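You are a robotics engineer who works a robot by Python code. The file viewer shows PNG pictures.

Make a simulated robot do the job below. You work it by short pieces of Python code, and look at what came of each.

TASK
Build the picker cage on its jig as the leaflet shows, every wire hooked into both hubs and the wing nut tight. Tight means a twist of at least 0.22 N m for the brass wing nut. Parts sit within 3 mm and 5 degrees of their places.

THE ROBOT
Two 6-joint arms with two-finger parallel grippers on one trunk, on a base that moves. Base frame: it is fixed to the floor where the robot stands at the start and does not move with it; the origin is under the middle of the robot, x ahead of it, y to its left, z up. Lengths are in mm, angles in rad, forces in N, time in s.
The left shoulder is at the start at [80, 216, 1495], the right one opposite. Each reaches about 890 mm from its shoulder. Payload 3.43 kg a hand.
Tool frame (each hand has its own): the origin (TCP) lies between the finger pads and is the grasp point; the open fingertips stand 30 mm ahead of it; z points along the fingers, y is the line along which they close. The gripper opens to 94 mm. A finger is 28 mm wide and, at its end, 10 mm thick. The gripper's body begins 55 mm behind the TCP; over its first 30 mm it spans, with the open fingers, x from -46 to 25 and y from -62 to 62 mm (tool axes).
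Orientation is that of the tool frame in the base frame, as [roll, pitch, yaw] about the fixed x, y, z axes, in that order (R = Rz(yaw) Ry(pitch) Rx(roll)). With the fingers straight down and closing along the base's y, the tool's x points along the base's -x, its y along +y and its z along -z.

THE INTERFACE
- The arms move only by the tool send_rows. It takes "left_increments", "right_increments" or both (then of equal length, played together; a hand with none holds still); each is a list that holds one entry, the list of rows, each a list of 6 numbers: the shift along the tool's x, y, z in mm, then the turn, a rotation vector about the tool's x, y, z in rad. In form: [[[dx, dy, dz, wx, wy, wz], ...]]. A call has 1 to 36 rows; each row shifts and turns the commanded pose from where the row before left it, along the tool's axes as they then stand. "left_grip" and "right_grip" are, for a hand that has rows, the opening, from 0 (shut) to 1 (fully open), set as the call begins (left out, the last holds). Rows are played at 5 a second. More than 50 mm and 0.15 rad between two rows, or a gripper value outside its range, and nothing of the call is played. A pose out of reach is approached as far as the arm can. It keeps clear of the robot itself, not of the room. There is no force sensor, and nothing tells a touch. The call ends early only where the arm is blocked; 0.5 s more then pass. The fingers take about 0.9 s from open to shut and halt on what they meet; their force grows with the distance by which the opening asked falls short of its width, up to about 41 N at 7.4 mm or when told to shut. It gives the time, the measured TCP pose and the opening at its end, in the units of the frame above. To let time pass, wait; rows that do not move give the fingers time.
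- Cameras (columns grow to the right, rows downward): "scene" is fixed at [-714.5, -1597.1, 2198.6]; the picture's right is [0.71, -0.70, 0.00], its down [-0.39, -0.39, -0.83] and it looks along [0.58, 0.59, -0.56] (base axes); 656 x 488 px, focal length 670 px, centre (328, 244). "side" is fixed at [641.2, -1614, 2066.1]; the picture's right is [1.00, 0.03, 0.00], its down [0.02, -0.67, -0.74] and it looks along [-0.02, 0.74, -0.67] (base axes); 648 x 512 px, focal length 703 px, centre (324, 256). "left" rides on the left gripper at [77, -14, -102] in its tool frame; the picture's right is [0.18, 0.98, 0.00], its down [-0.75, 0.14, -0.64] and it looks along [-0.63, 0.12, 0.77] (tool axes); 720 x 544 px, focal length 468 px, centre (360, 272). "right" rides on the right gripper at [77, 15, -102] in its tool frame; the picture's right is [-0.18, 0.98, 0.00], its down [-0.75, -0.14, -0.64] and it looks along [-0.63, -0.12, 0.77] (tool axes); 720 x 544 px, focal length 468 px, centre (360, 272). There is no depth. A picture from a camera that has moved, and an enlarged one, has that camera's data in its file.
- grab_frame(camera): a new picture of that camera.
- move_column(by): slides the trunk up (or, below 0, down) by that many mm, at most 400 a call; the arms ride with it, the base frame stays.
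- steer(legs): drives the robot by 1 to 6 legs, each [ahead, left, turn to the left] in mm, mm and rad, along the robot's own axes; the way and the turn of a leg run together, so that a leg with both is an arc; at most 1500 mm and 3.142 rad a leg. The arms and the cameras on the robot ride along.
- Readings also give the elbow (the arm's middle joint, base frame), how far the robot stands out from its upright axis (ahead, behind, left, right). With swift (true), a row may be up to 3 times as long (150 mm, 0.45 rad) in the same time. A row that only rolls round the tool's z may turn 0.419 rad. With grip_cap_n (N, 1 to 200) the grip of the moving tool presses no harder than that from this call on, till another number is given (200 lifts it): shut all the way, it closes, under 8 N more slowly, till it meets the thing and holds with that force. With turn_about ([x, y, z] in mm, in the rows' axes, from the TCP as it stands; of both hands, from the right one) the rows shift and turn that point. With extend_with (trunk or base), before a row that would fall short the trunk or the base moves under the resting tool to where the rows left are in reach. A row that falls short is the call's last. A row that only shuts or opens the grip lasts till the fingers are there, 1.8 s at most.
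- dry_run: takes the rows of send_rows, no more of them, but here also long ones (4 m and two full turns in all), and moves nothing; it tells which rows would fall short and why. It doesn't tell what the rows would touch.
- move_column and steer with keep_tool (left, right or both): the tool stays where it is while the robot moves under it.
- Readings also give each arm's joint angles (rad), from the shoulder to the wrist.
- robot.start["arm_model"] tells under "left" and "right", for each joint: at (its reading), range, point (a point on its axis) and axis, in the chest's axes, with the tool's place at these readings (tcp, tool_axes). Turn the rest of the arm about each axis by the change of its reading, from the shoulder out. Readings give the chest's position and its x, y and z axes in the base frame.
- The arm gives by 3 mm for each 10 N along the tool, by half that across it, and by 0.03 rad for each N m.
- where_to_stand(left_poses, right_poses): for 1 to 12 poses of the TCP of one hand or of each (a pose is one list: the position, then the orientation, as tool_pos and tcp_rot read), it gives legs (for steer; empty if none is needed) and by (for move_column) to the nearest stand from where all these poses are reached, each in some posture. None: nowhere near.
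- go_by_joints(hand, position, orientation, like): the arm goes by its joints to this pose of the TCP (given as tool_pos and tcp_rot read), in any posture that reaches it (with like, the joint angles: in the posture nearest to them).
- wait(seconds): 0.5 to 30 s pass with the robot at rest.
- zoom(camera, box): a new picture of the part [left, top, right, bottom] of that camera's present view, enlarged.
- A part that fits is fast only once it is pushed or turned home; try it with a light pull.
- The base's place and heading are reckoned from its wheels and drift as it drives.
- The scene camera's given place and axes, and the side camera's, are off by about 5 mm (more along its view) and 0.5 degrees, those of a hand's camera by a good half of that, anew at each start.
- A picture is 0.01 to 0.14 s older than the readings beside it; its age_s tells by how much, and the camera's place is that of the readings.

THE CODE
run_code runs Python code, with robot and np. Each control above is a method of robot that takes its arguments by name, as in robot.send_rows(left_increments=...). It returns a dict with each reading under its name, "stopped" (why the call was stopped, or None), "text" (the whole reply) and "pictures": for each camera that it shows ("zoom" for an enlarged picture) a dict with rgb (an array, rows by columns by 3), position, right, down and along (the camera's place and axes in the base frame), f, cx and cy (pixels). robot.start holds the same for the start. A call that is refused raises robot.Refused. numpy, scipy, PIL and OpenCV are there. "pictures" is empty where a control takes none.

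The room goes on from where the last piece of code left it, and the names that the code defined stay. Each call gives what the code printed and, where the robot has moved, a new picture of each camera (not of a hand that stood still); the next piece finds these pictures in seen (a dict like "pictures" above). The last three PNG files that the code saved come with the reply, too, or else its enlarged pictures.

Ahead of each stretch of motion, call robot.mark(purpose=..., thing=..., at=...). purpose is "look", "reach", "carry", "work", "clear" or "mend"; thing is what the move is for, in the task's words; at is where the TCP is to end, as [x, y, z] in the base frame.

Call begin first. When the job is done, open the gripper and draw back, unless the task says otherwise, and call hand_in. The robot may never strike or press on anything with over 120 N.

Request:
begin()

```text
The code runs in /workdir/runs/start0.
time: 0.0
left_tool_pos: [623.1, -8.1, 1138.3]
left_tcp_rot: [3.141, -0.001, 3.141]
left_grip_width: 94.1
left_joint angles: [-0.391, 0.77, 0.0, 1.182, 0.0, -1.951, 0.391]
left_elbow: [338.6, 110.8, 1261.1]
right_tool_pos: [302.3, -452.3, 1027.9]
right_tcp_rot: [-3.14, 0.001, 3.141]
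right_grip_width: 93.8
right_joint angles: [0.819, -0.047, 0.0, 2.059, 0.0, -2.011, -0.819]
right_elbow: [93.0, -228.1, 1132.0]
trunk travel left (down, up): [-826.0, 14.0]
robot x, y, heading: [-0.5, -1.6, 0.0]
stands out: [673.0, 332.0, 307.0, 514.0]
chest position: [0.7, 0.5, 1494.6]
chest axes: [[1.0, 0.0, -0.0002], [0.0, 1.0, 0.0001], [0.0002, -0.0001, 1.0]]
at 0 s; pictures: scene, right, left, side
```

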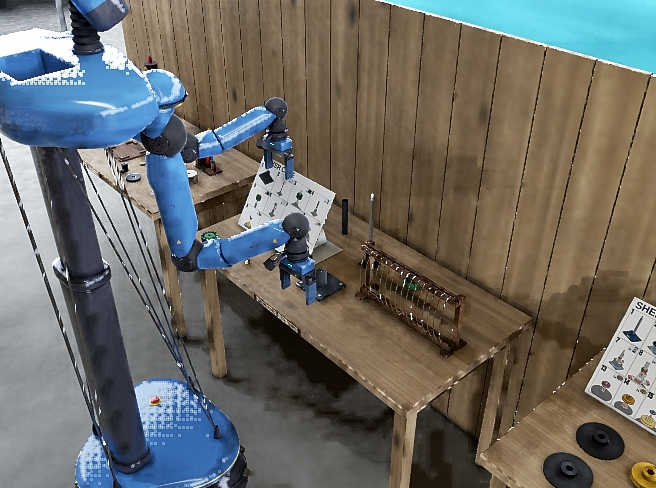

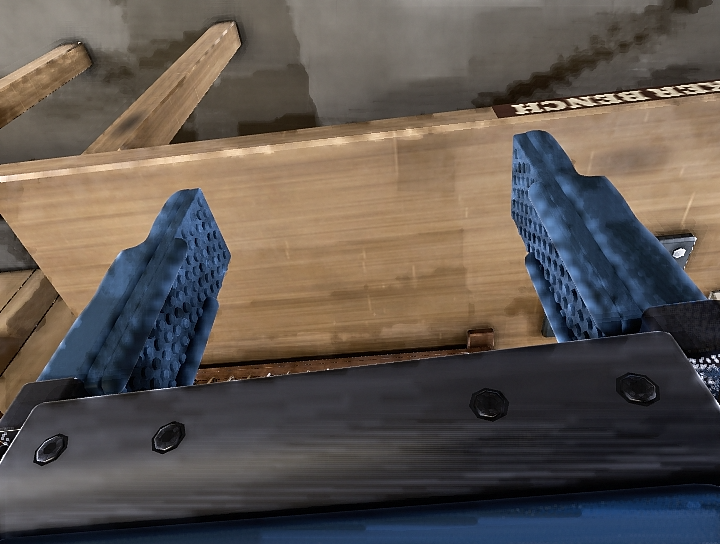

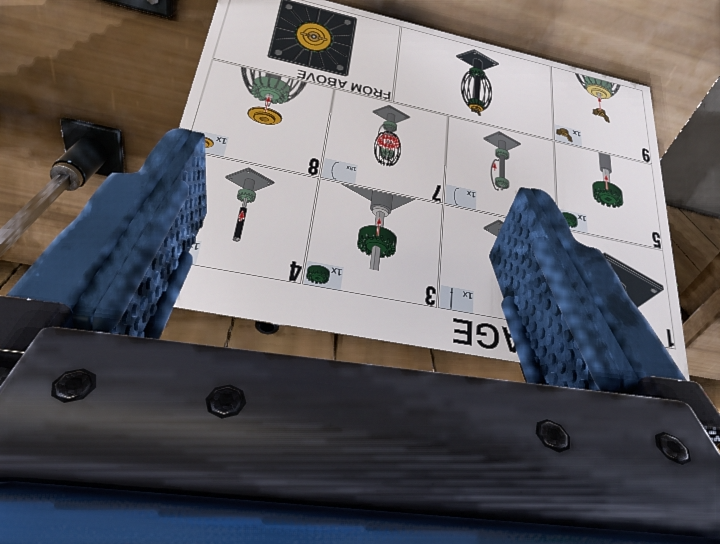

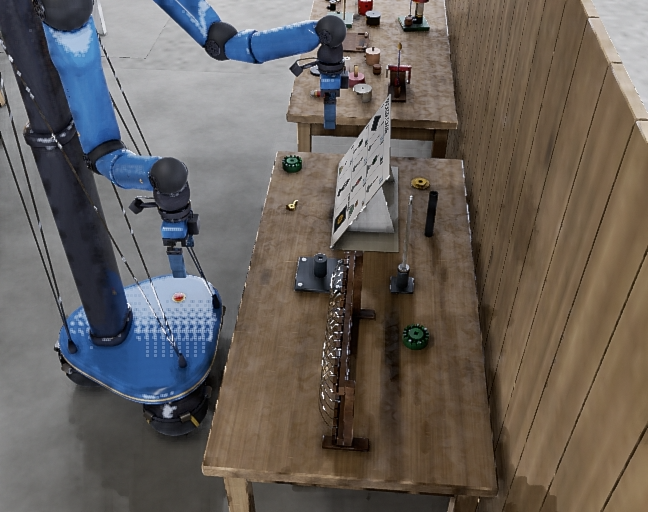

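```python
from PIL import Image
import cv2
print(robot.start.keys())
print(robot.start['arm_model'])
def Z(cam, box, name=None):
    r=robot.zoom(camera=cam, box=box)
    p=r['pictures']['zoom']
    if name: Image.fromarray(p['rgb']).save(name)
    return p
p=Z('left',[180,0,700,393]); Image.fromarray(np.rot90(p['rgb'],2)).save('a.png'); print(p['rgb'].shape)
p=Z('scene',[230,150,350,270],'b.png')
p=Z('scene',[290,180,480,370],'c.png')
```

```text
dict_keys(['stopped', 'text', 'time', 'left_tool_pos', 'left_tcp_rot', 'left_grip_width', 'left_joint angles', 'left_elbow', 'right_tool_pos', 'right_tcp_rot', 'right_grip_width', 'right_joint angles', 'right_elbow', 'trunk travel left (down, up)', 'robot x, y, heading', 'stands out', 'chest position', 'chest axes', 'pictures', 'arm_model'])
{'left': {'at': [-0.3913, 0.76952, 0.0, 1.18194, 0.0, -1.95163, 0.3913], 'range': [[-1.8675, 1.8675], [-1.15192, 2.16421], [0.0, 0.0], [0.03491, 2.56563], [-2.86234, 2.86234], [-2.00713, 2.00713], [-3.00197, 3.00197]], 'point': [[79.6, 215.8, 102.1], [79.7, 215.8, 0.2], [149.6, 186.9, -77.9], [337.4, 109.4, -234.3], [437.3, 68.2, -230.9], [622.6, -8.3, -150.6], [622.7, -8.3, -220.6]], 'axis': [[-0.0002, 0.0001, 1.0], [-0.3814, -0.9244, 0.0], [0.0, 0.0, 0.0], [-0.3814, -0.9244, 0.0], [-0.8581, 0.3541, -0.3718], [-0.3814, -0.9244, 0.0], [-0.0002, 0.0001, 1.0]], 'slides': [False, False, False, False, False, False, False], 'tcp': [622.7, -8.3, -355.6], 'tool_axes': [[-1.0, 0.0, -0.0002], [0.0, 1.0, -0.0001], [0.0002, -0.0001, -1.0]]}, 'right': {'at': [0.81873, -0.0466, 0.0, 2.05914, 0.0, -2.00992, -0.81856], 'range': [[-1.8675, 1.8675], [-1.15192, 2.16421], [0.0, 0.0], [0.03491, 2.56563], [-2.86234, 2.86234], [-2.00713, 2.00713], [-3.00197, 3.00197]], 'point': [[79.6, -215.5, 102.1], [79.7, -215.5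, 0.2], [76.2, -211.8, -108.4], [93.5, -230.2, -363.5], [167.0, -308.8, -353.5], [300.4, -451.4, -261.1], [300.5, -451.5, -331.1]], 'axis': [[0.0002, -0.0001, -1.0], [-0.7303, -0.6831, -0.0001], [0.0, 0.0, 0.0], [-0.7303, -0.6831, -0.0001], [0.6174, -0.6602, 0.4277], [-0.7303, -0.6831, -0.0001], [0.002, -0.0019, -1.0]], 'slides': [False, False, False, False, False, False, False], 'tcp': [300.8, -451.8, -466.1], 'tool_axes': [[-1.0, 0.0003, -0.002], [0.0003, 1.0, -0.0019], [0.002, -0.0019, -1.0]]}}
(544, 720, 3)
at 0 s; pictures: a.png, b.png, c.png
```

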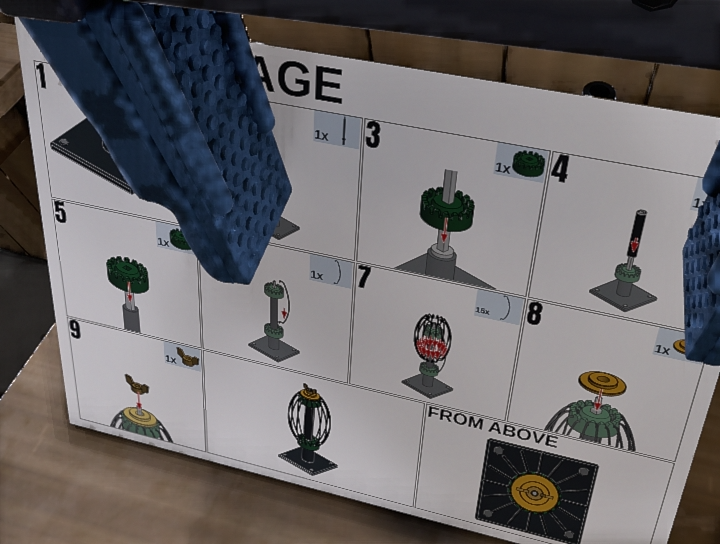

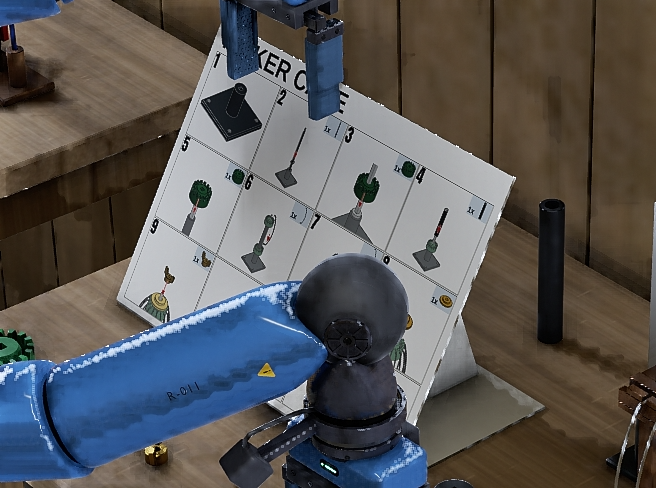

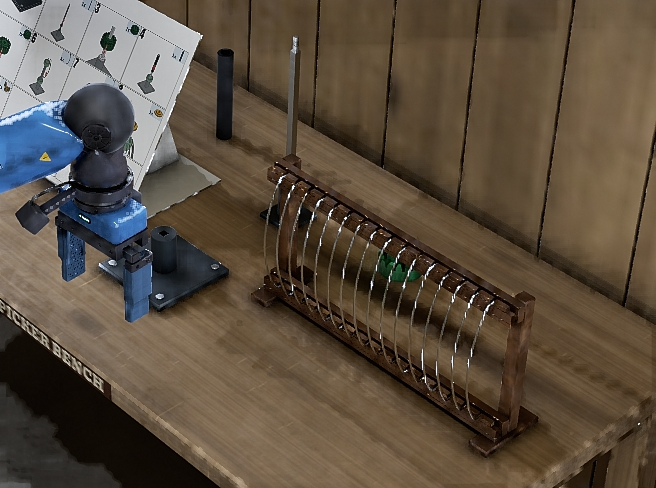

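```python
def ZR(box,name):
    p=Z('left',box); Image.fromarray(np.rot90(p['rgb'],2)).save(name); return p
ZR([300,170,460,290],'a.png');ZR([430,110,590,230],'b.png');ZR([310,80,470,200],'c.png')
```

```text
at 0 s; pictures: a.png, b.png, c.png
```

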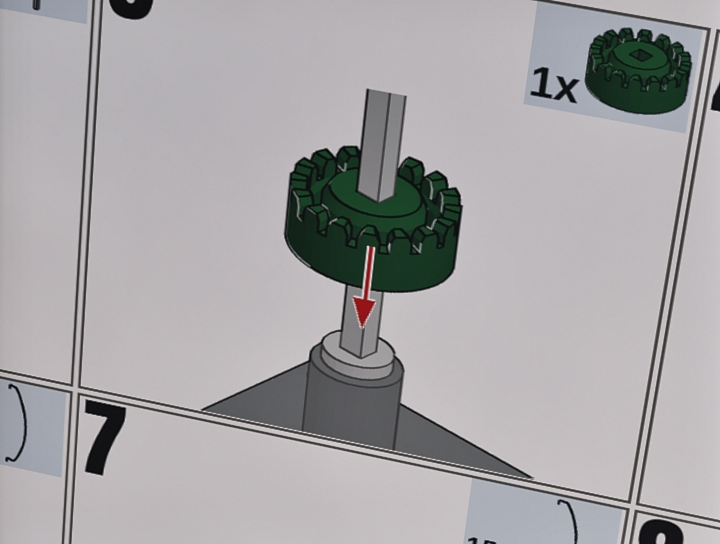

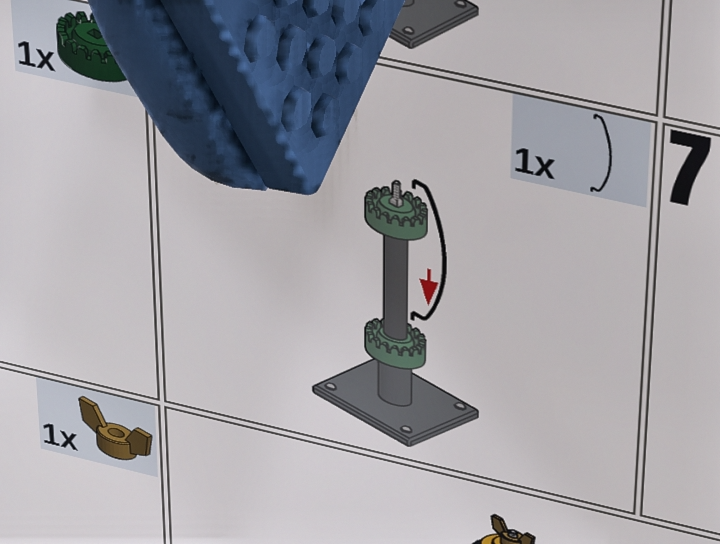

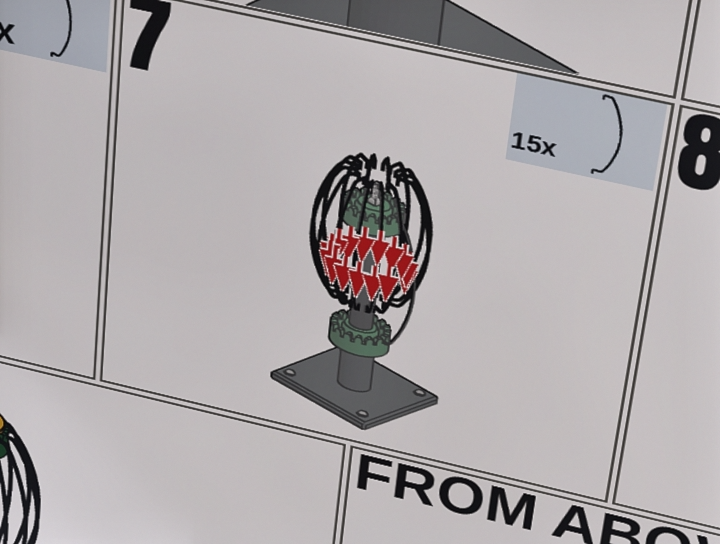

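```python
ZR([190,50,350,170],'a.png');ZR([400,20,560,140],'b.png');ZR([230,0,390,120],'c.png')
```

```text
at 0 s; pictures: a.png, b.png, c.png
```

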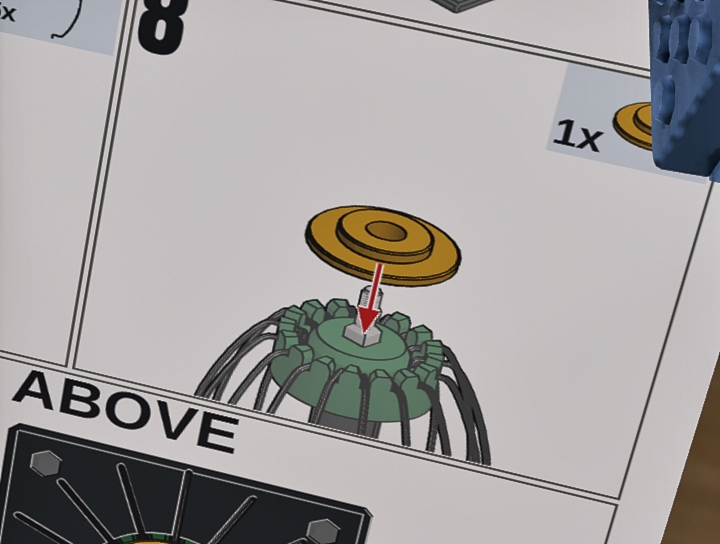

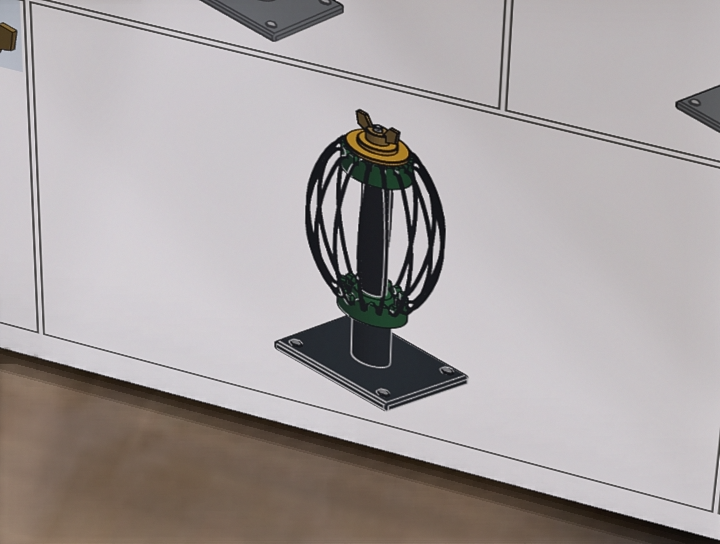

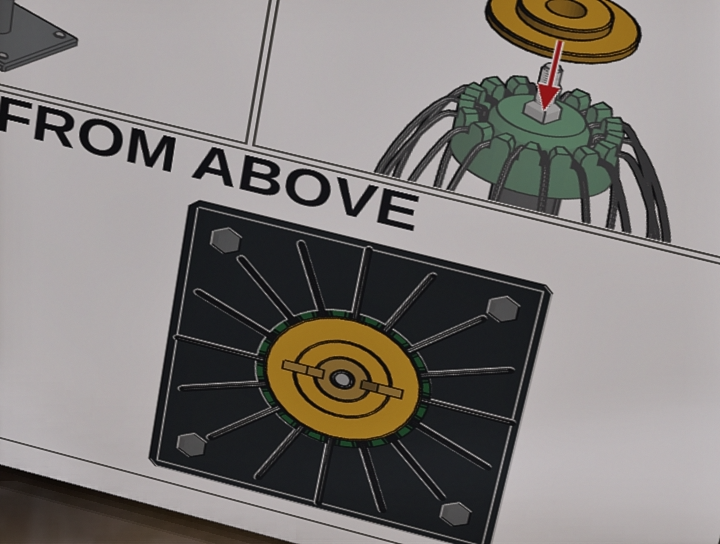

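```python
ZR([530,50,690,170],'a.png');ZR([530,130,690,250],'b.png');Z('side',[260,140,460,340],'c.png')
```

```text
at 0 s; pictures: a.png, b.png, c.png
```

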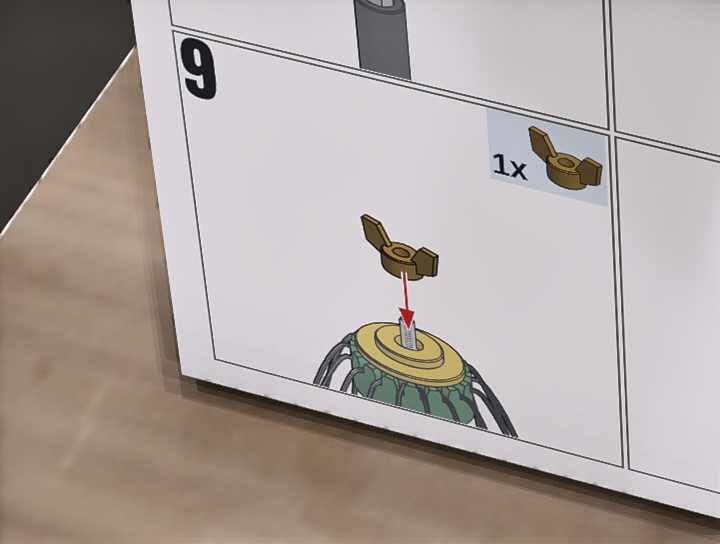

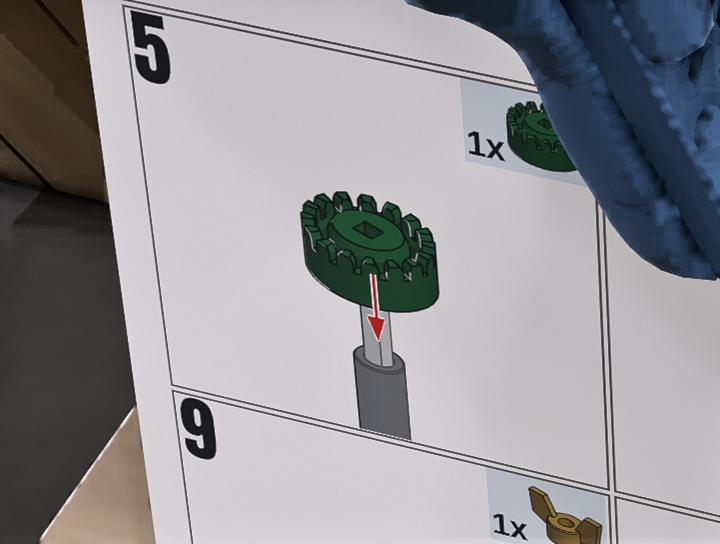

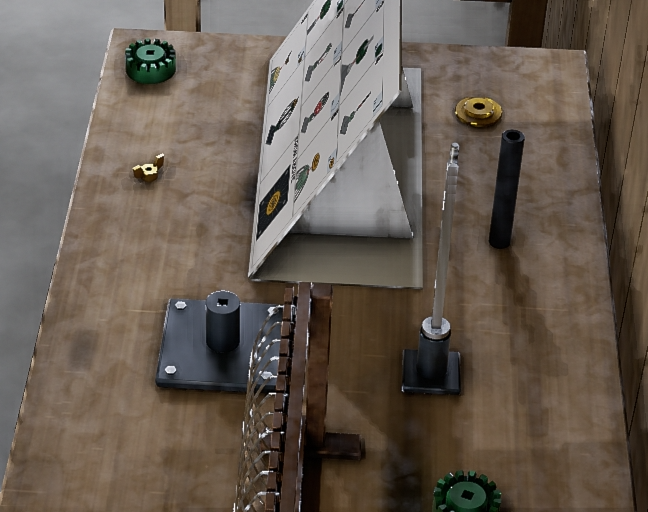

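```python
Z('side',[285,235,365,299],'a.png');Z('side',[370,180,470,300],'b.png');Z('side',[300,350,400,460],'c.png')
```

```text
at 0 s; pictures: a.png, b.png, c.png
```

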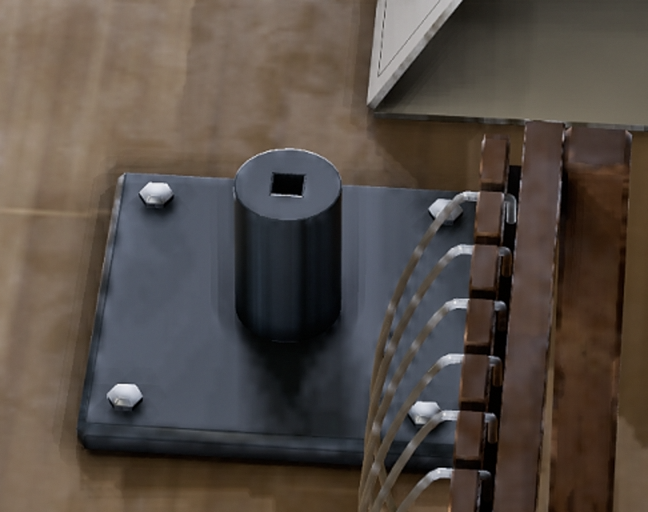

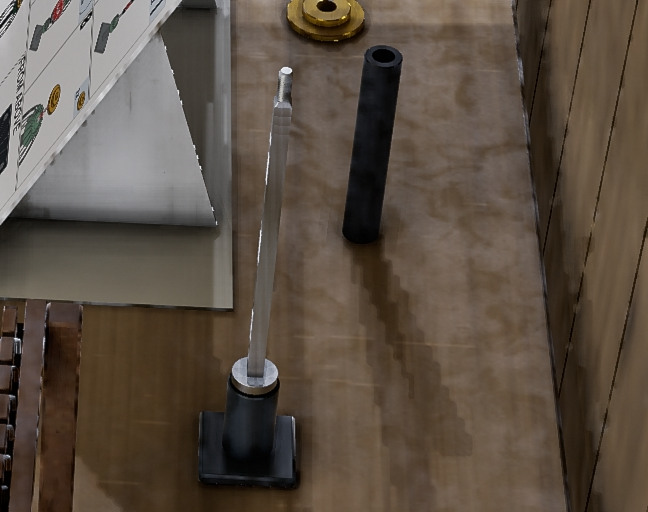

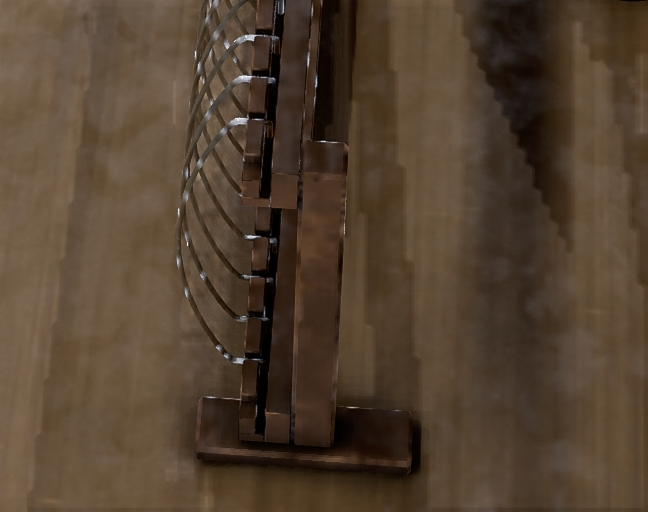

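```python
Z('scene',[350,230,430,310],'a.png');Z('scene',[405,275,485,360],'b.png');Z('scene',[295,250,365,310],'c.png')
```

```text
at 0 s; pictures: a.png, b.png, c.png
```

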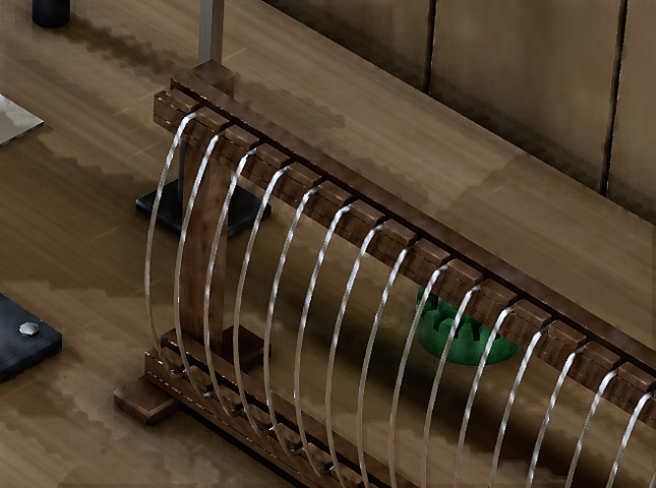

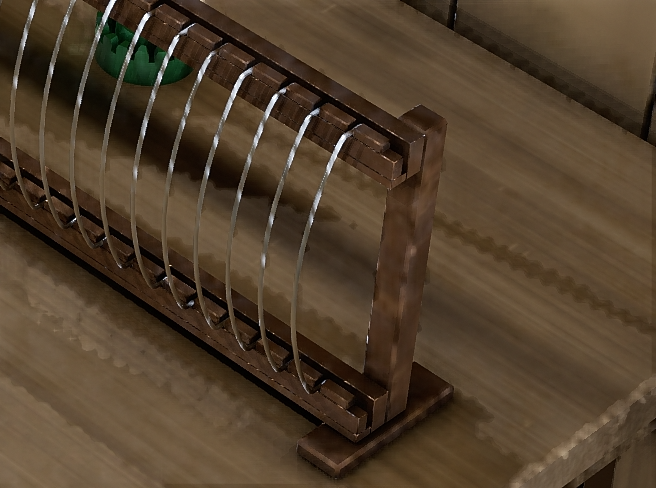

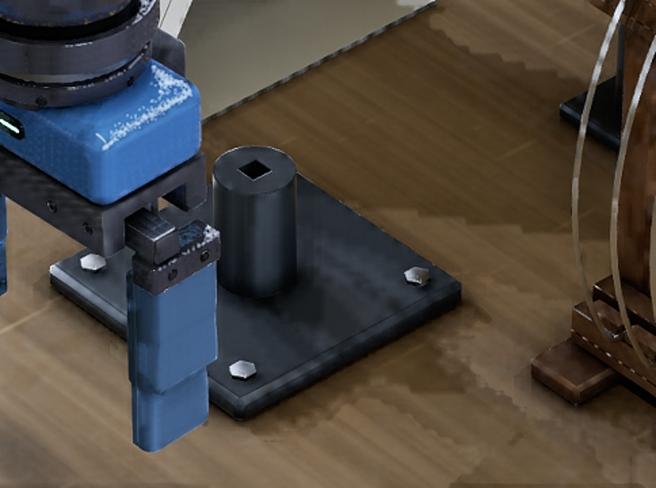

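```python
from scipy.spatial.transform import Rotation as Rot
from scipy.optimize import least_squares
np.set_printoptions(precision=2,suppress=True,linewidth=150)
S=robot.start['pictures']
for k in S: print(k,{kk:S[k][kk] for kk in S[k] if kk!='rgb'})
def ray(p,u,v):
    d=np.array(p['along'])+np.array(p['right'])*(u-p['cx'])/p['f']+np.array(p['down'])*(v-p['cy'])/p['f']
    return np.array(p['position'],float), d/np.linalg.norm(d)
def proj(p,X):
    d=np.array(X,float)-np.array(p['position'])
    z=d@np.array(p['along'])
    return np.stack([p['cx']+p['f']*(d@np.array(p['right']))/z, p['cy']+p['f']*(d@np.array(p['down']))/z],-1)
def tri(*obs):
    A=np.zeros((3,3));b=np.zeros(3);rs=[]
    for p,u,v in obs:
        o,d=ray(p,u,v);M=np.eye(3)-np.outer(d,d);A+=M;b+=M@o;rs.append((o,M))
    X=np.linalg.solve(A,b)
    return X,[round(float(np.linalg.norm(M@(X-o))),2) for o,M in rs]
def onz(p,u,v,z):
    o,d=ray(p,u,v);return o+d*(z-o[2])/d[2]
pa=Z('side',[285,235,365,299]);pc=Z('scene',[295,250,365,310])
print({kk:pa[kk] for kk in pa if kk!='rgb'})
print('jig top',tri((pa,288,184),(pc,254,170)))
print('bolt',tri((pa,125,396),(pc,243,369)),tri((pa,424,411),(pc,417,275)),tri((pa,156,193),(pc,92,261)))
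Z('side',[150,220,214,284],'a.png');Z('side',[300,80,364,144],'b.png');Z('scene',[270,255,334,315],'c.png')
```

```text
scene {'position': array([ -714.5, -1597.1,  2198.6]), 'right': array([ 0.71, -0.7 ,  0.  ]), 'down': array([-0.39, -0.39, -0.83]), 'along': array([ 0.58,  0.59, -0.56]), 'f': 670.4, 'cx': 328.0, 'cy': 244.0, 'age_s': 0.029}
right {'position': array([ 223.2, -438.5, 1128.8]), 'right': array([ 0.18,  0.98, -0.  ]), 'down': array([ 0.75, -0.14,  0.64]), 'along': array([ 0.63, -0.12, -0.76]), 'f': 468.0, 'cx': 360.0, 'cy': 272.0, 'age_s': 0.034}
left {'position': array([ 546.7,  -23.3, 1239. ]), 'right': array([-0.18,  0.98,  0.  ]), 'down': array([0.75, 0.14, 0.64]), 'along': array([ 0.63,  0.12, -0.77]), 'f': 468.0, 'cx': 360.0, 'cy': 272.0, 'age_s': 0.039}
side {'position': array([  641.2, -1614. ,  2066.1]), 'right': array([1.  , 0.03, 0.  ]), 'down': array([ 0.02, -0.67, -0.74]), 'along': array([-0.02,  0.74, -0.67]), 'f': 703.4, 'cx': 324.0, 'cy': 256.0, 'age_s': 0.035}
{'position': array([  641.2, -1614. ,  2066.1]), 'right': array([1.  , 0.03, 0.  ]), 'down': array([ 0.02, -0.67, -0.74]), 'along': array([-0.02,  0.74, -0.67]), 'f': 5626.8, 'cx': 316.0, 'cy': 168.0, 'age_s': 0.035}
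jig top (array([ 595.01, -238.92,  825.74]), [0.29, 0.29])
bolt (array([ 542.56, -285.81,  772.87]), [0.16, 0.16]) (array([ 641.08, -291.91,  773.88]), [0.61, 0.61]) (array([ 548.03, -186.24,  773.42]), [0.03, 0.03])
at 0 s; pictures: a.png, b.png, c.png
```

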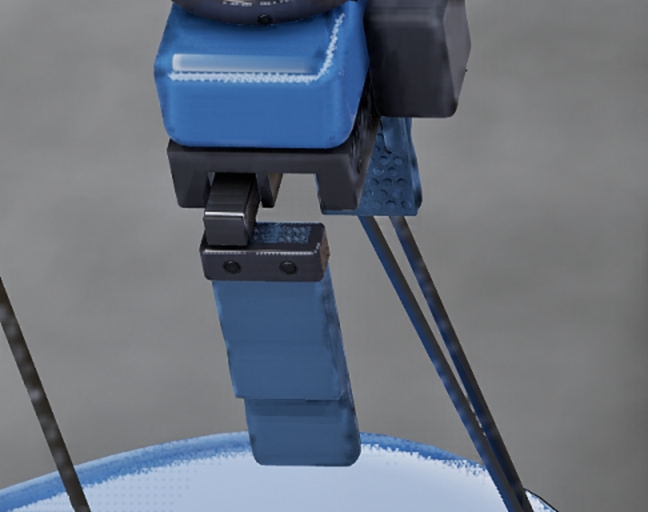

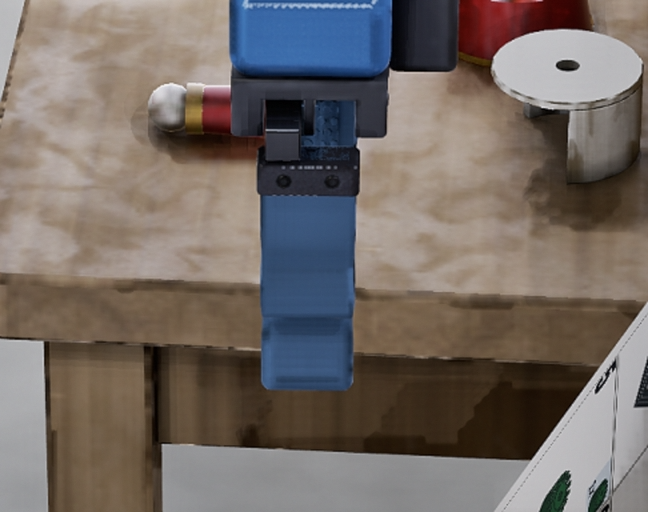

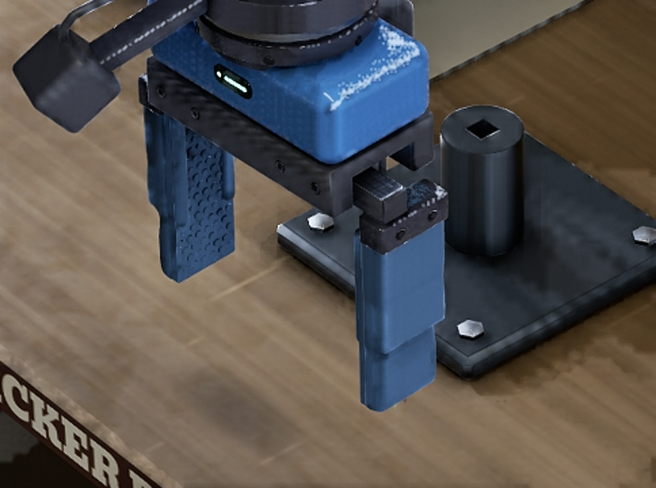

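```python
np.set_printoptions(precision=3,suppress=True,linewidth=150)
pr=Z('side',[150,220,214,284]);pl=Z('side',[300,80,364,144]);ps=Z('scene',[270,255,334,315])
for X in ([288.3,-509.3,997.9],[316.3,-509.3,997.9]): print('R side',proj(pr,X),'scene',proj(ps,X))
for X in ([288.3,-405.3,997.9],[316.3,-405.3,997.9]): print('R far side',proj(pr,X),'scene',proj(ps,X))
for X in ([609.1,-65.1,1108.3],[637.1,-65.1,1108.3]): print('L side',proj(pl,X))
psl=Z('scene',[250,135,310,190],'a.png')
for X in ([609.1,-65.1,1108.3],[637.1,-65.1,1108.3],[609.1,38.9,1108.3],[637.1,38.9,1108.3]): print('L scene',proj(psl,X))
pax_s=Z('scene',[335,185,395,245],'b.png');pax_d=Z('side',[390,183,450,243],'c.png')
```

```text
R side [281.13  478.523] scene [388.934 418.524]
R side [382.843 480.421] scene [446.955 382.975]
R far side [347.161 228.419] scene [189.934 288.204]
R far side [444.034 230.14 ] scene [247.8   254.842]
L side [289.572 401.998]
L side [377.441 403.257]
L scene [397.842 405.122]
L scene [451.811 380.834]
L scene [221.743 315.739]
L scene [275.529 292.703]
at 0 s; pictures: a.png, b.png, c.png
```

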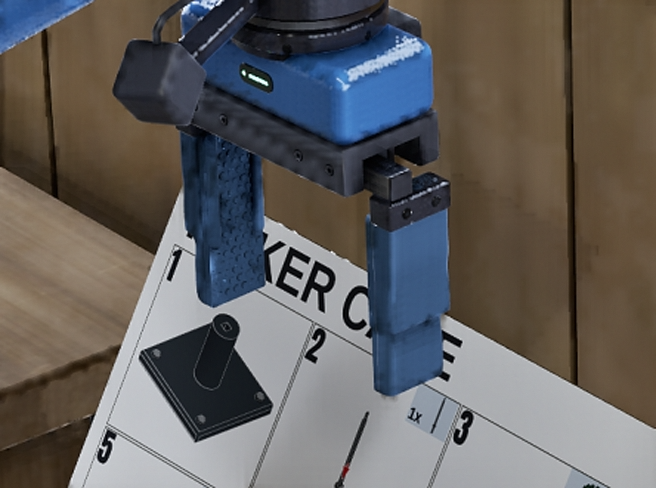

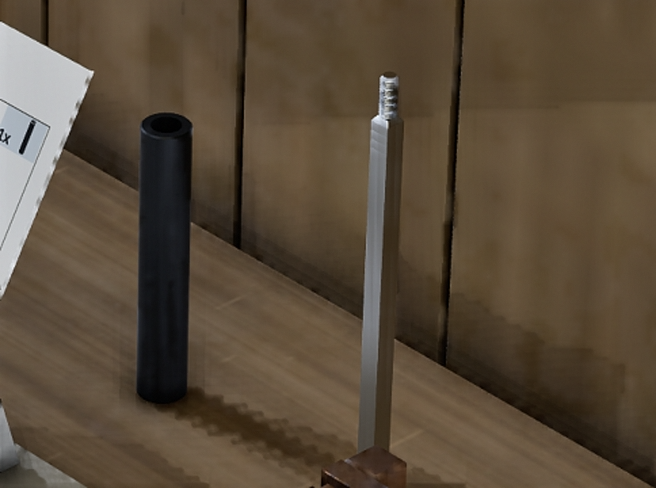

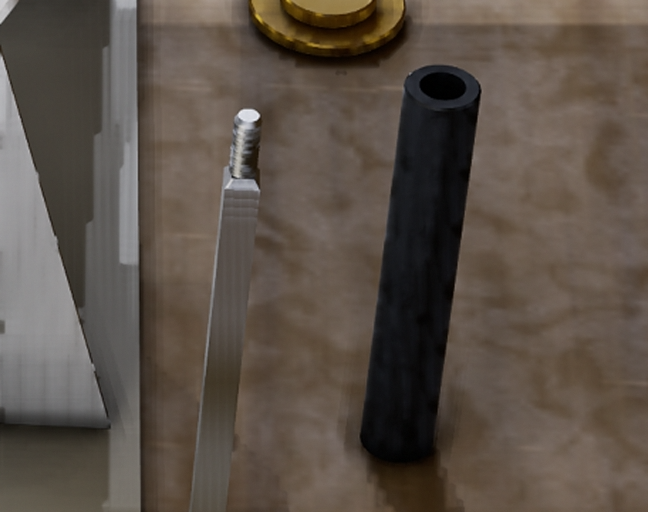

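```python
def tobase(p,cam,u,v):
    b=S[cam];k=b['f']/p['f']
    return ((u-p['cx'])*k+b['cx'],(v-p['cy'])*k+b['cy'])
CAL={'side':[],'scene':[]}
def addcal(cam,p,X,u,v): CAL[cam].append((np.array(X,float),np.array(tobase(p,cam,u,v))))
addcal('side',pr,[302.3,-509.3,997.9],307.5,465);addcal('side',pl,[623.1,-65.1,1108.3],307.5,389.5)
addcal('side',pr,[316.3,-405.3,997.9],422,215)
addcal('scene',ps,[302.3,-509.3,997.9],408,396);addcal('scene',ps,[302.3,-405.3,997.9],207,267)
addcal('scene',psl,[623.1,-65.1,1108.3],416,385);addcal('scene',psl,[623.1,38.9,1108.3],239,296)
COR={'side':np.zeros(6),'scene':np.zeros(6)}
def corr(p,c):
    q=dict(p);R=Rot.from_rotvec(c[3:]).as_matrix()
    q['position']=np.array(p['position'])+c[:3]
    for k in('right','down','along'):q[k]=R@np.array(p[k])
    return q
def fitcal():
    for cam in CAL:
        def f(c):
            q=corr(S[cam],c)
            return np.concatenate([(proj(q,X)-uv)/0.3 for X,uv in CAL[cam]]+[c[:3]/5,c[3:]/0.006])
        r=least_squares(f,np.zeros(6),x_scale=[1,1,1,.001,.001,.001]);COR[cam]=r.x;print(cam,r.x,r.fun[:-6]*0.3)
fitcal()
def ZC(cam,box,name=None):
    return corr(Z(cam,box,name),COR[cam])
cs=lambda p:corr(p,COR['side']);cc=lambda p:corr(p,COR['scene'])
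print('jig top',tri((cs(pa),288,184),(cc(pc),254,170)))
print('axle top',tri((cs(pax_d),247,116),(cc(pax_s),389,75)))
print('axle shoulder',tri((cs(pax_d),243,174),(cc(pax_s),387,118)))
print('spacer top',tri((cs(pax_d),442,87),(cc(pax_s),166,125)))
print('spacer bot',tri((cs(pax_d),398,440),(cc(pax_s),161,390)))
h1=ZC('side',[272,148,312,180],'a.png');h2=ZC('side',[395,320,435,352],'b.png');h3=ZC('scene',[192,222,232,252],'c.png')
```

```text
side [ 1.243 -2.927  0.601 -0.002 -0.002 -0.003] [ 0.116 -0.037  0.112 -0.053 -0.213  0.099]
scene [ 2.15   1.168 -0.223 -0.003 -0.001 -0.   ] [-0.097 -0.004  0.152 -0.104 -0.071  0.074  0.02   0.04 ]
jig top (array([ 602.884, -236.873,  817.699]), [0.23, 0.23])
axle top (array([ 819.943, -270.845, 1051.487]), [0.3, 0.3])
axle shoulder (array([ 820.641, -270.062, 1030.128]), [0.02, 0.02])
spacer top (array([910.088, -55.072, 901.301]), [0.06, 0.06])
spacer bot (array([911.186, -53.99 , 751.168]), [0.1, 0.1])
at 0 s; pictures: a.png, b.png, c.png
```

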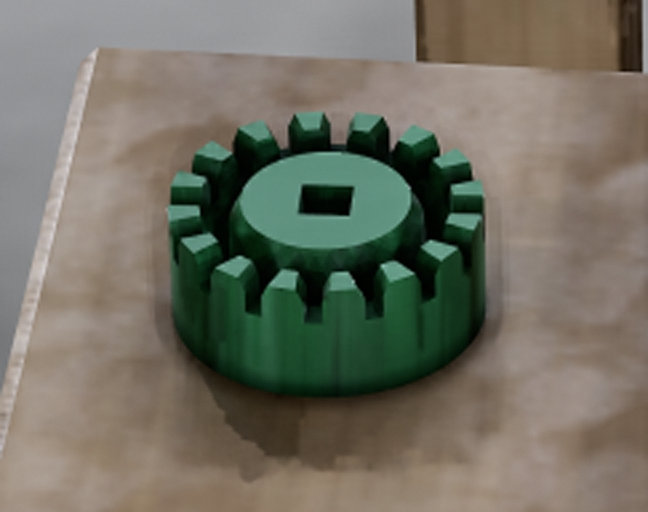

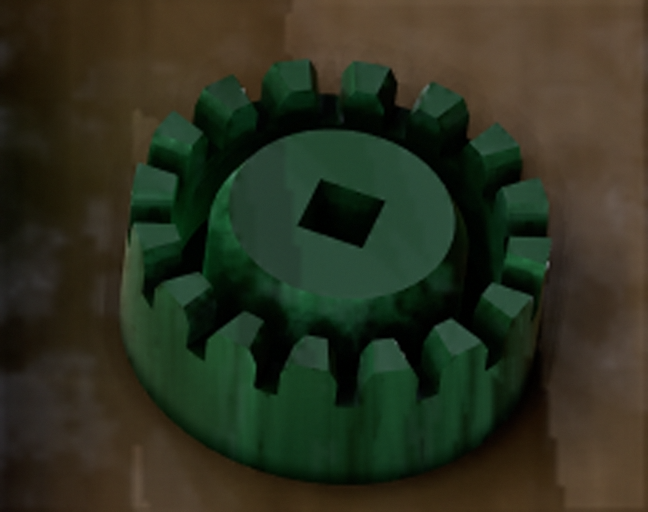

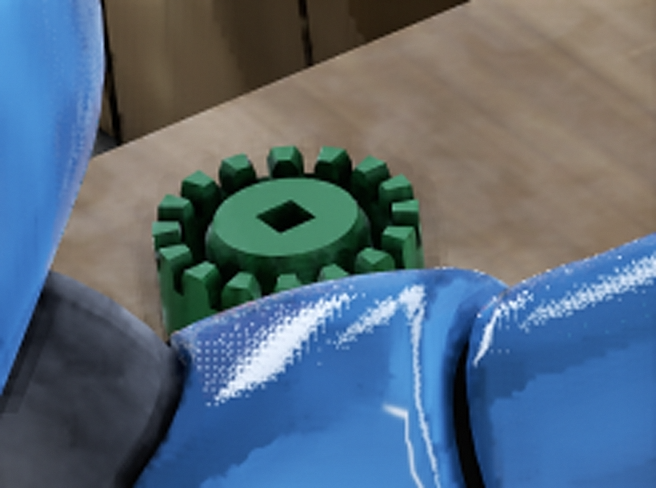

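```python
hA,e=tri((h1,326,199),(h3,285,216));print('hubA top',hA,e)
zt=hA[2]
def sq(p,pts,z):
    P=np.array([onz(p,u,v,z) for u,v in pts]);c=P.mean(0)
    a=np.angle(np.mean(((P[:,0]-c[0])+1j*(P[:,1]-c[1]))**4*-1))/4
    return c,np.degrees(a),np.linalg.norm(P-c,axis=1).mean()*2**.5
print('hubA',sq(h1,[(302,184),(353,186),(350,215),(298,213)],zt),sq(h3,[(290,199),(314,218),(280,234),(256,214)],zt))
print('hubB',sq(h2,[(321,179),(385,201),(362,248),(298,225)],zt))
print('hub dia',np.linalg.norm(onz(h1,168,215,zt-3)-onz(h1,485,215,zt-3)),'boss',np.linalg.norm(onz(h1,241,200,zt)-onz(h1,411,200,zt)),np.linalg.norm(onz(h1,229,235,zt-10)-onz(h1,424,235,zt-10)))
print('jig sq',sq(cs(pa),[(274,173),(305,174),(303,196),(271,195)],817.7),sq(cc(pc),[(256,160),(271,171),(253,181),(238,169)],817.7))
n1=ZC('side',[276,192,308,217],'a.png');c1=ZC('side',[403,170,438,198],'b.png');ax=ZC('side',[380,255,425,300],'c.png')
```

```text
hubA top [497.101 276.051 776.256] [0.38, 0.38]
hubA (array([497.059, 276.551, 776.256]), np.float64(-1.5093329669544895), np.float64(10.383096340567398)) (array([496.743, 275.346, 776.256]), np.float64(-2.9165088600714135), np.float64(10.599663933507033))
hubB (array([ 842.777, -459.249,  776.256]), np.float64(-24.229262313088157), np.float64(10.430868701551237))
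hub dia 64.04012056486373 boss 34.323408930849325 39.515178653403666
jig sq (array([ 602.987, -236.764,  817.7  ]), np.float64(-1.986858802245259), np.float64(10.658531618988473)) (array([ 602.736, -237.468,  817.7  ]), np.float64(-4.608742080956959), np.float64(10.448956168714233))
at 0 s; pictures: a.png, b.png, c.png
```

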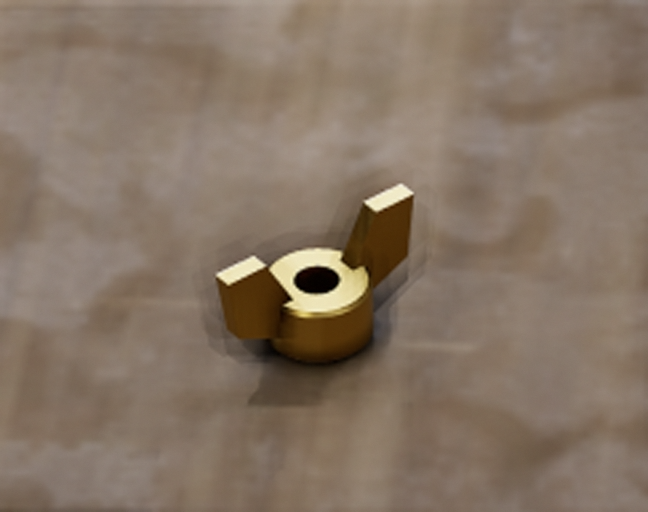

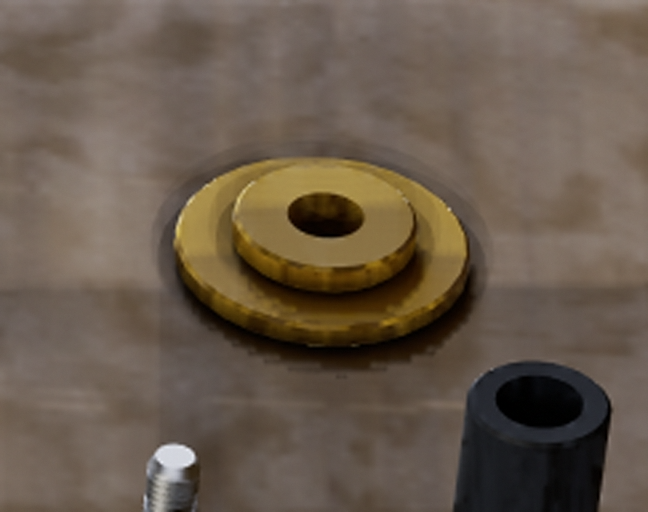

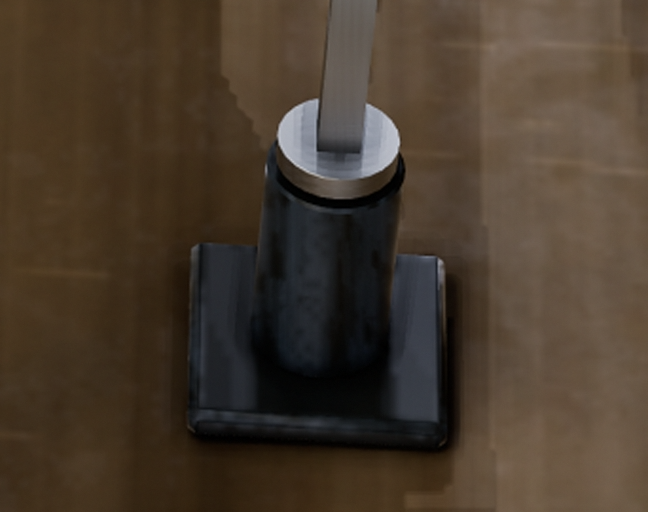

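```python
TZ=750.5
def ony(p,u,v,y):
    o,d=ray(p,u,v);return o+d*(y-o[1])/d[1]
nb=onz(n1,321,363,TZ);print('nut front bottom',nb, 'dia',np.linalg.norm(onz(n1,269,335,TZ)-onz(n1,373,335,TZ)))
nt=ony(n1,317,280,nb[1]+8);print('nut top',nt)
for z in (770,772,774):
    a,b=onz(n1,241,270,z),onz(n1,389,197,z);print(z,a,b,(a+b)/2,np.degrees(np.arctan2(*(b-a)[1::-1])),np.linalg.norm(onz(n1,222,276,z)-onz(n1,408,189,z)),np.linalg.norm(onz(n1,402,183,z)-onz(n1,413,193,z)))
cb=onz(c1,322,347,TZ);D=np.linalg.norm(onz(c1,175,245,TZ+4)-onz(c1,470,245,TZ+4));print('cap',cb,D,'top',ony(c1,325,215,cb[1]+D/2),'disc top',ony(c1,322,243,cb[1]+D/2),np.linalg.norm(onz(c1,234,215,TZ+10)-onz(c1,416,215,TZ+10)),np.linalg.norm(onz(c1,287,215,TZ+10)-onz(c1,364,215,TZ+10)))
print('collar top',ony(ax,339,140,-270),np.linalg.norm(ony(ax,278,140,-270)-ony(ax,401,140,-270)),'holder base',ony(ax,321,335,-270), ony(ax,338,178,-283),ony(ax,337,197,-283))
print('spacer dia',np.linalg.norm(onz(c1,468,400,901)-onz(c1,610,400,901)),np.linalg.norm(onz(c1,496,400,901)-onz(c1,583,400,901)))
sd=cs(S['side']);sc=cc(S['scene'])
for uv in [(276,152),(463,160),(497,489),(203,466)]: print('table',onz(sd,*uv,TZ))
for uv in [(331,247),(398,251),(399,168),(339,165)]: print('leaflet foot',onz(sd,*uv,TZ))
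print('leaflet top',tri((sd,390,95),(sc,266,154)),tri((sd,390,177),(sc,335,193)))
r1=ZC('scene',[350,230,430,310]);r2=ZC('scene',[405,275,485,360]);r3=ZC('side',[300,350,400,460]);r4=cs(pa)
print('wire1 top',tri((r1,190,116),(r4,470,196)),'wire16 top',tri((r2,349,132),(r3,240,121)),'wire16 bot',tri((r2,309,388),(r3,238,360)))
print('post',tri((r2,421,104),(r3,347,142)),tri((r2,340,465),(r3,197,459)))
ZC('side',[40,230,260,450],'a.png');ZC('scene',[40,280,300,488],'b.png');ZC('side',[308,360,358,430],'c.png')
```

```text
nut front bottom [508.678  45.593 750.5  ] dia 19.62886454010465
nut top [507.853  53.593 764.004]
770 [494.071  48.572 770.   ] [520.583  71.667 770.   ] [507.327  60.119 770.   ] 41.058599725841816 43.319087276757095 3.7761879444011734
772 [494.3    46.003 772.   ] [520.771  69.062 772.   ] [507.535  57.533 772.   ] 41.058599725841766 43.25227299545629 3.770363646166123
774 [494.529  43.434 774.   ] [520.959  66.458 774.   ] [507.744  54.946 774.   ] 41.05859972584159 43.185458714155246 3.7645393479313234
cap [904.312 164.108 750.5  ] 58.165124364623864 top [906.178 193.19  761.158] disc top [906.222 193.19  754.381] 35.84102343957596 15.16351416679367
collar top [ 820.874 -270.     820.348] 28.063874731799977 holder base [ 821.5   -270.     758.075] [ 819.84  -283.     820.589] [ 820.072 -283.     814.653]
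spacer dia 24.451808409215445 14.981041664663719
table [437.399 362.767 750.5  ]
table [1057.818  331.856  750.5  ]
table [ 980.997 -857.324  750.5  ]
table [ 371.879 -819.521  750.5  ]
leaflet foot [ 629.295 -114.966  750.5  ]
leaflet foot [ 818.54  -127.229  750.5  ]
leaflet foot [844.009 280.356 750.5  ]
leaflet foot [648.847 292.272 750.5  ]
leaflet top (array([ 797.055,  270.975, 1021.326]), [1.4, 1.4]) (array([ 779.389, -130.707, 1011.977]), [3.84, 3.84])
wire1 top (array([ 660.793, -397.043,  959.764]), [0.25, 0.25]) wire16 top (array([ 639.571, -742.186,  962.168]), [0.4, 0.4]) wire16 bot (array([ 640.312, -738.003,  782.317]), [0.87, 0.87])
post (array([ 684.73 , -754.011,  963.161]), [0.42, 0.42]) (array([ 622.44 , -775.835,  761.434]), [2.24, 2.24])
at 0 s; pictures: a.png, b.png, c.png
```

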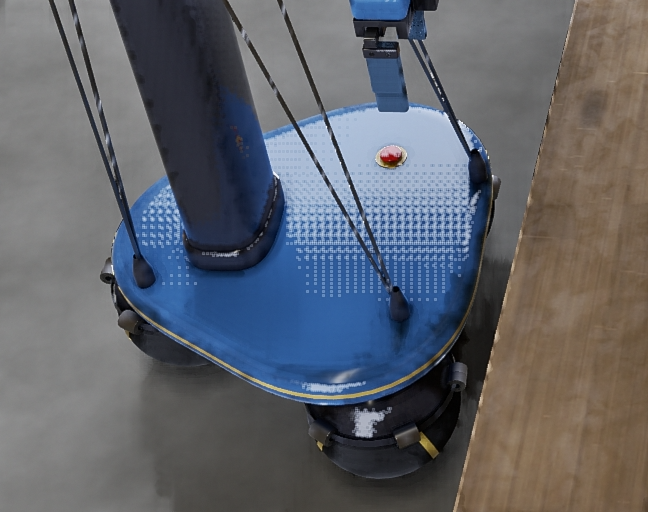

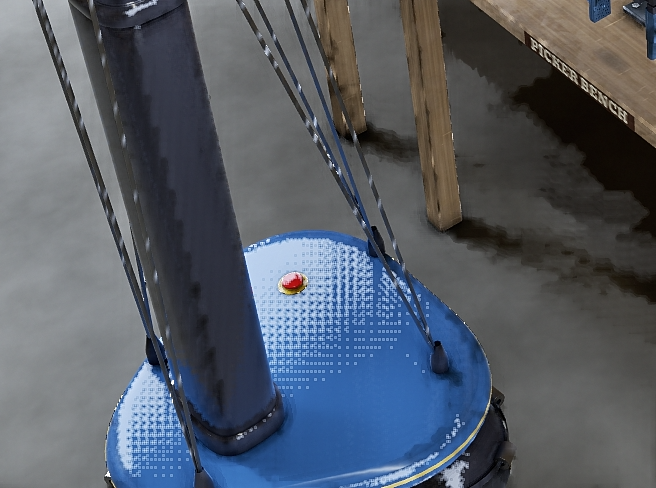

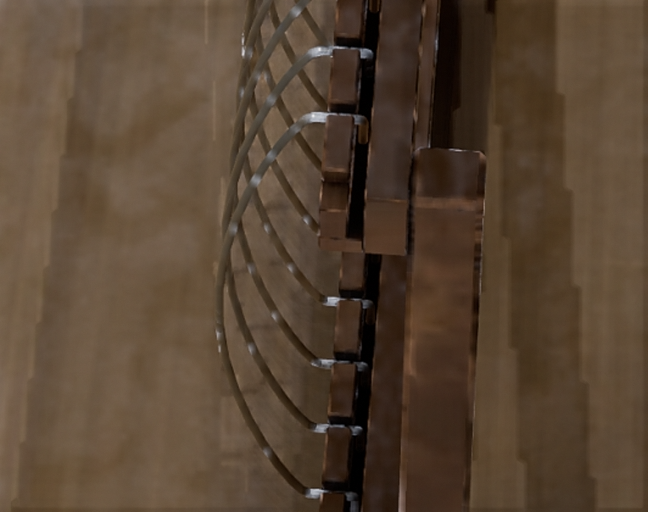

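```python
b1=ZC('side',[40,230,260,450]);b2=ZC('scene',[40,280,300,488]);w=ZC('side',[308,360,358,430])
print('anchor R',tri((b1,399,292),(b2,438,347)),'anchor L',tri((b1,476,153),(b2,374,230)),'estop',tri((b1,391,155),(b2,293,281)))
print('leg',onz(b2,443,230,0), 'base front',onz(b1,490,230,230),onz(b1,467,375,150))
print('stay top',tri((sd,88,2),(sc,95,175)))
yaw0=np.radians(-3.3);ex=np.array([np.cos(yaw0),np.sin(yaw0),0]);ey=np.array([-np.sin(yaw0),np.cos(yaw0),0]);ez=np.array([0,0,1.])
def onplane(p,u,v,P,n):
    o,d=ray(p,u,v);return o+d*((np.array(P)-o)@n)/(d@n)
P16=np.array([640,-740,960.])
for uv in [(362,140),(362,121),(345,118),(311,117),(295,127),(270,160),(250,195),(232,233),(222,280),(219,325),(227,370),(246,420),(270,458),(292,484),(311,493),(355,496)]:
    X=onplane(w,*uv,P16,ey);print(uv,round((X-P16)@ex,1),round(X[2],1))
ZC('side',[318,405,352,435],'a.png');ZC('side',[318,362,352,392],'b.png');ZC('scene',[430,290,465,316],'c.png')
```

```text
anchor R (array([ 154.433, -159.119,  311.657]), [1.79, 1.79]) anchor L (array([225.015, 107.888, 318.384]), [0.97, 0.97]) estop (array([ 85.071, 142.462, 276.283]), [0.52, 0.52])
leg [478.205 301.4     0.   ] base front [247.419  34.607 230.   ] [ 234.095 -173.904  150.   ]
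stay top (array([  10.864,   78.351, 1333.757]), [34.95, 34.95])
(362, 140) 12.1 950.1
(362, 121) 11.9 958.3
(345, 118) 7.3 959.1
(311, 117) -1.9 958.5
(295, 127) -6.2 953.8
(270, 160) -13.0 938.7
(250, 195) -18.5 922.7
(232, 233) -23.5 905.1
(222, 280) -26.3 883.3
(219, 325) -27.2 862.2
(227, 370) -25.0 841.1
(246, 420) -19.5 817.5
(270, 458) -12.5 799.5
(292, 484) -6.0 787.3
(311, 493) -0.4 783.4
(355, 496) 12.6 783.4
at 0 s; pictures: a.png, b.png, c.png
```

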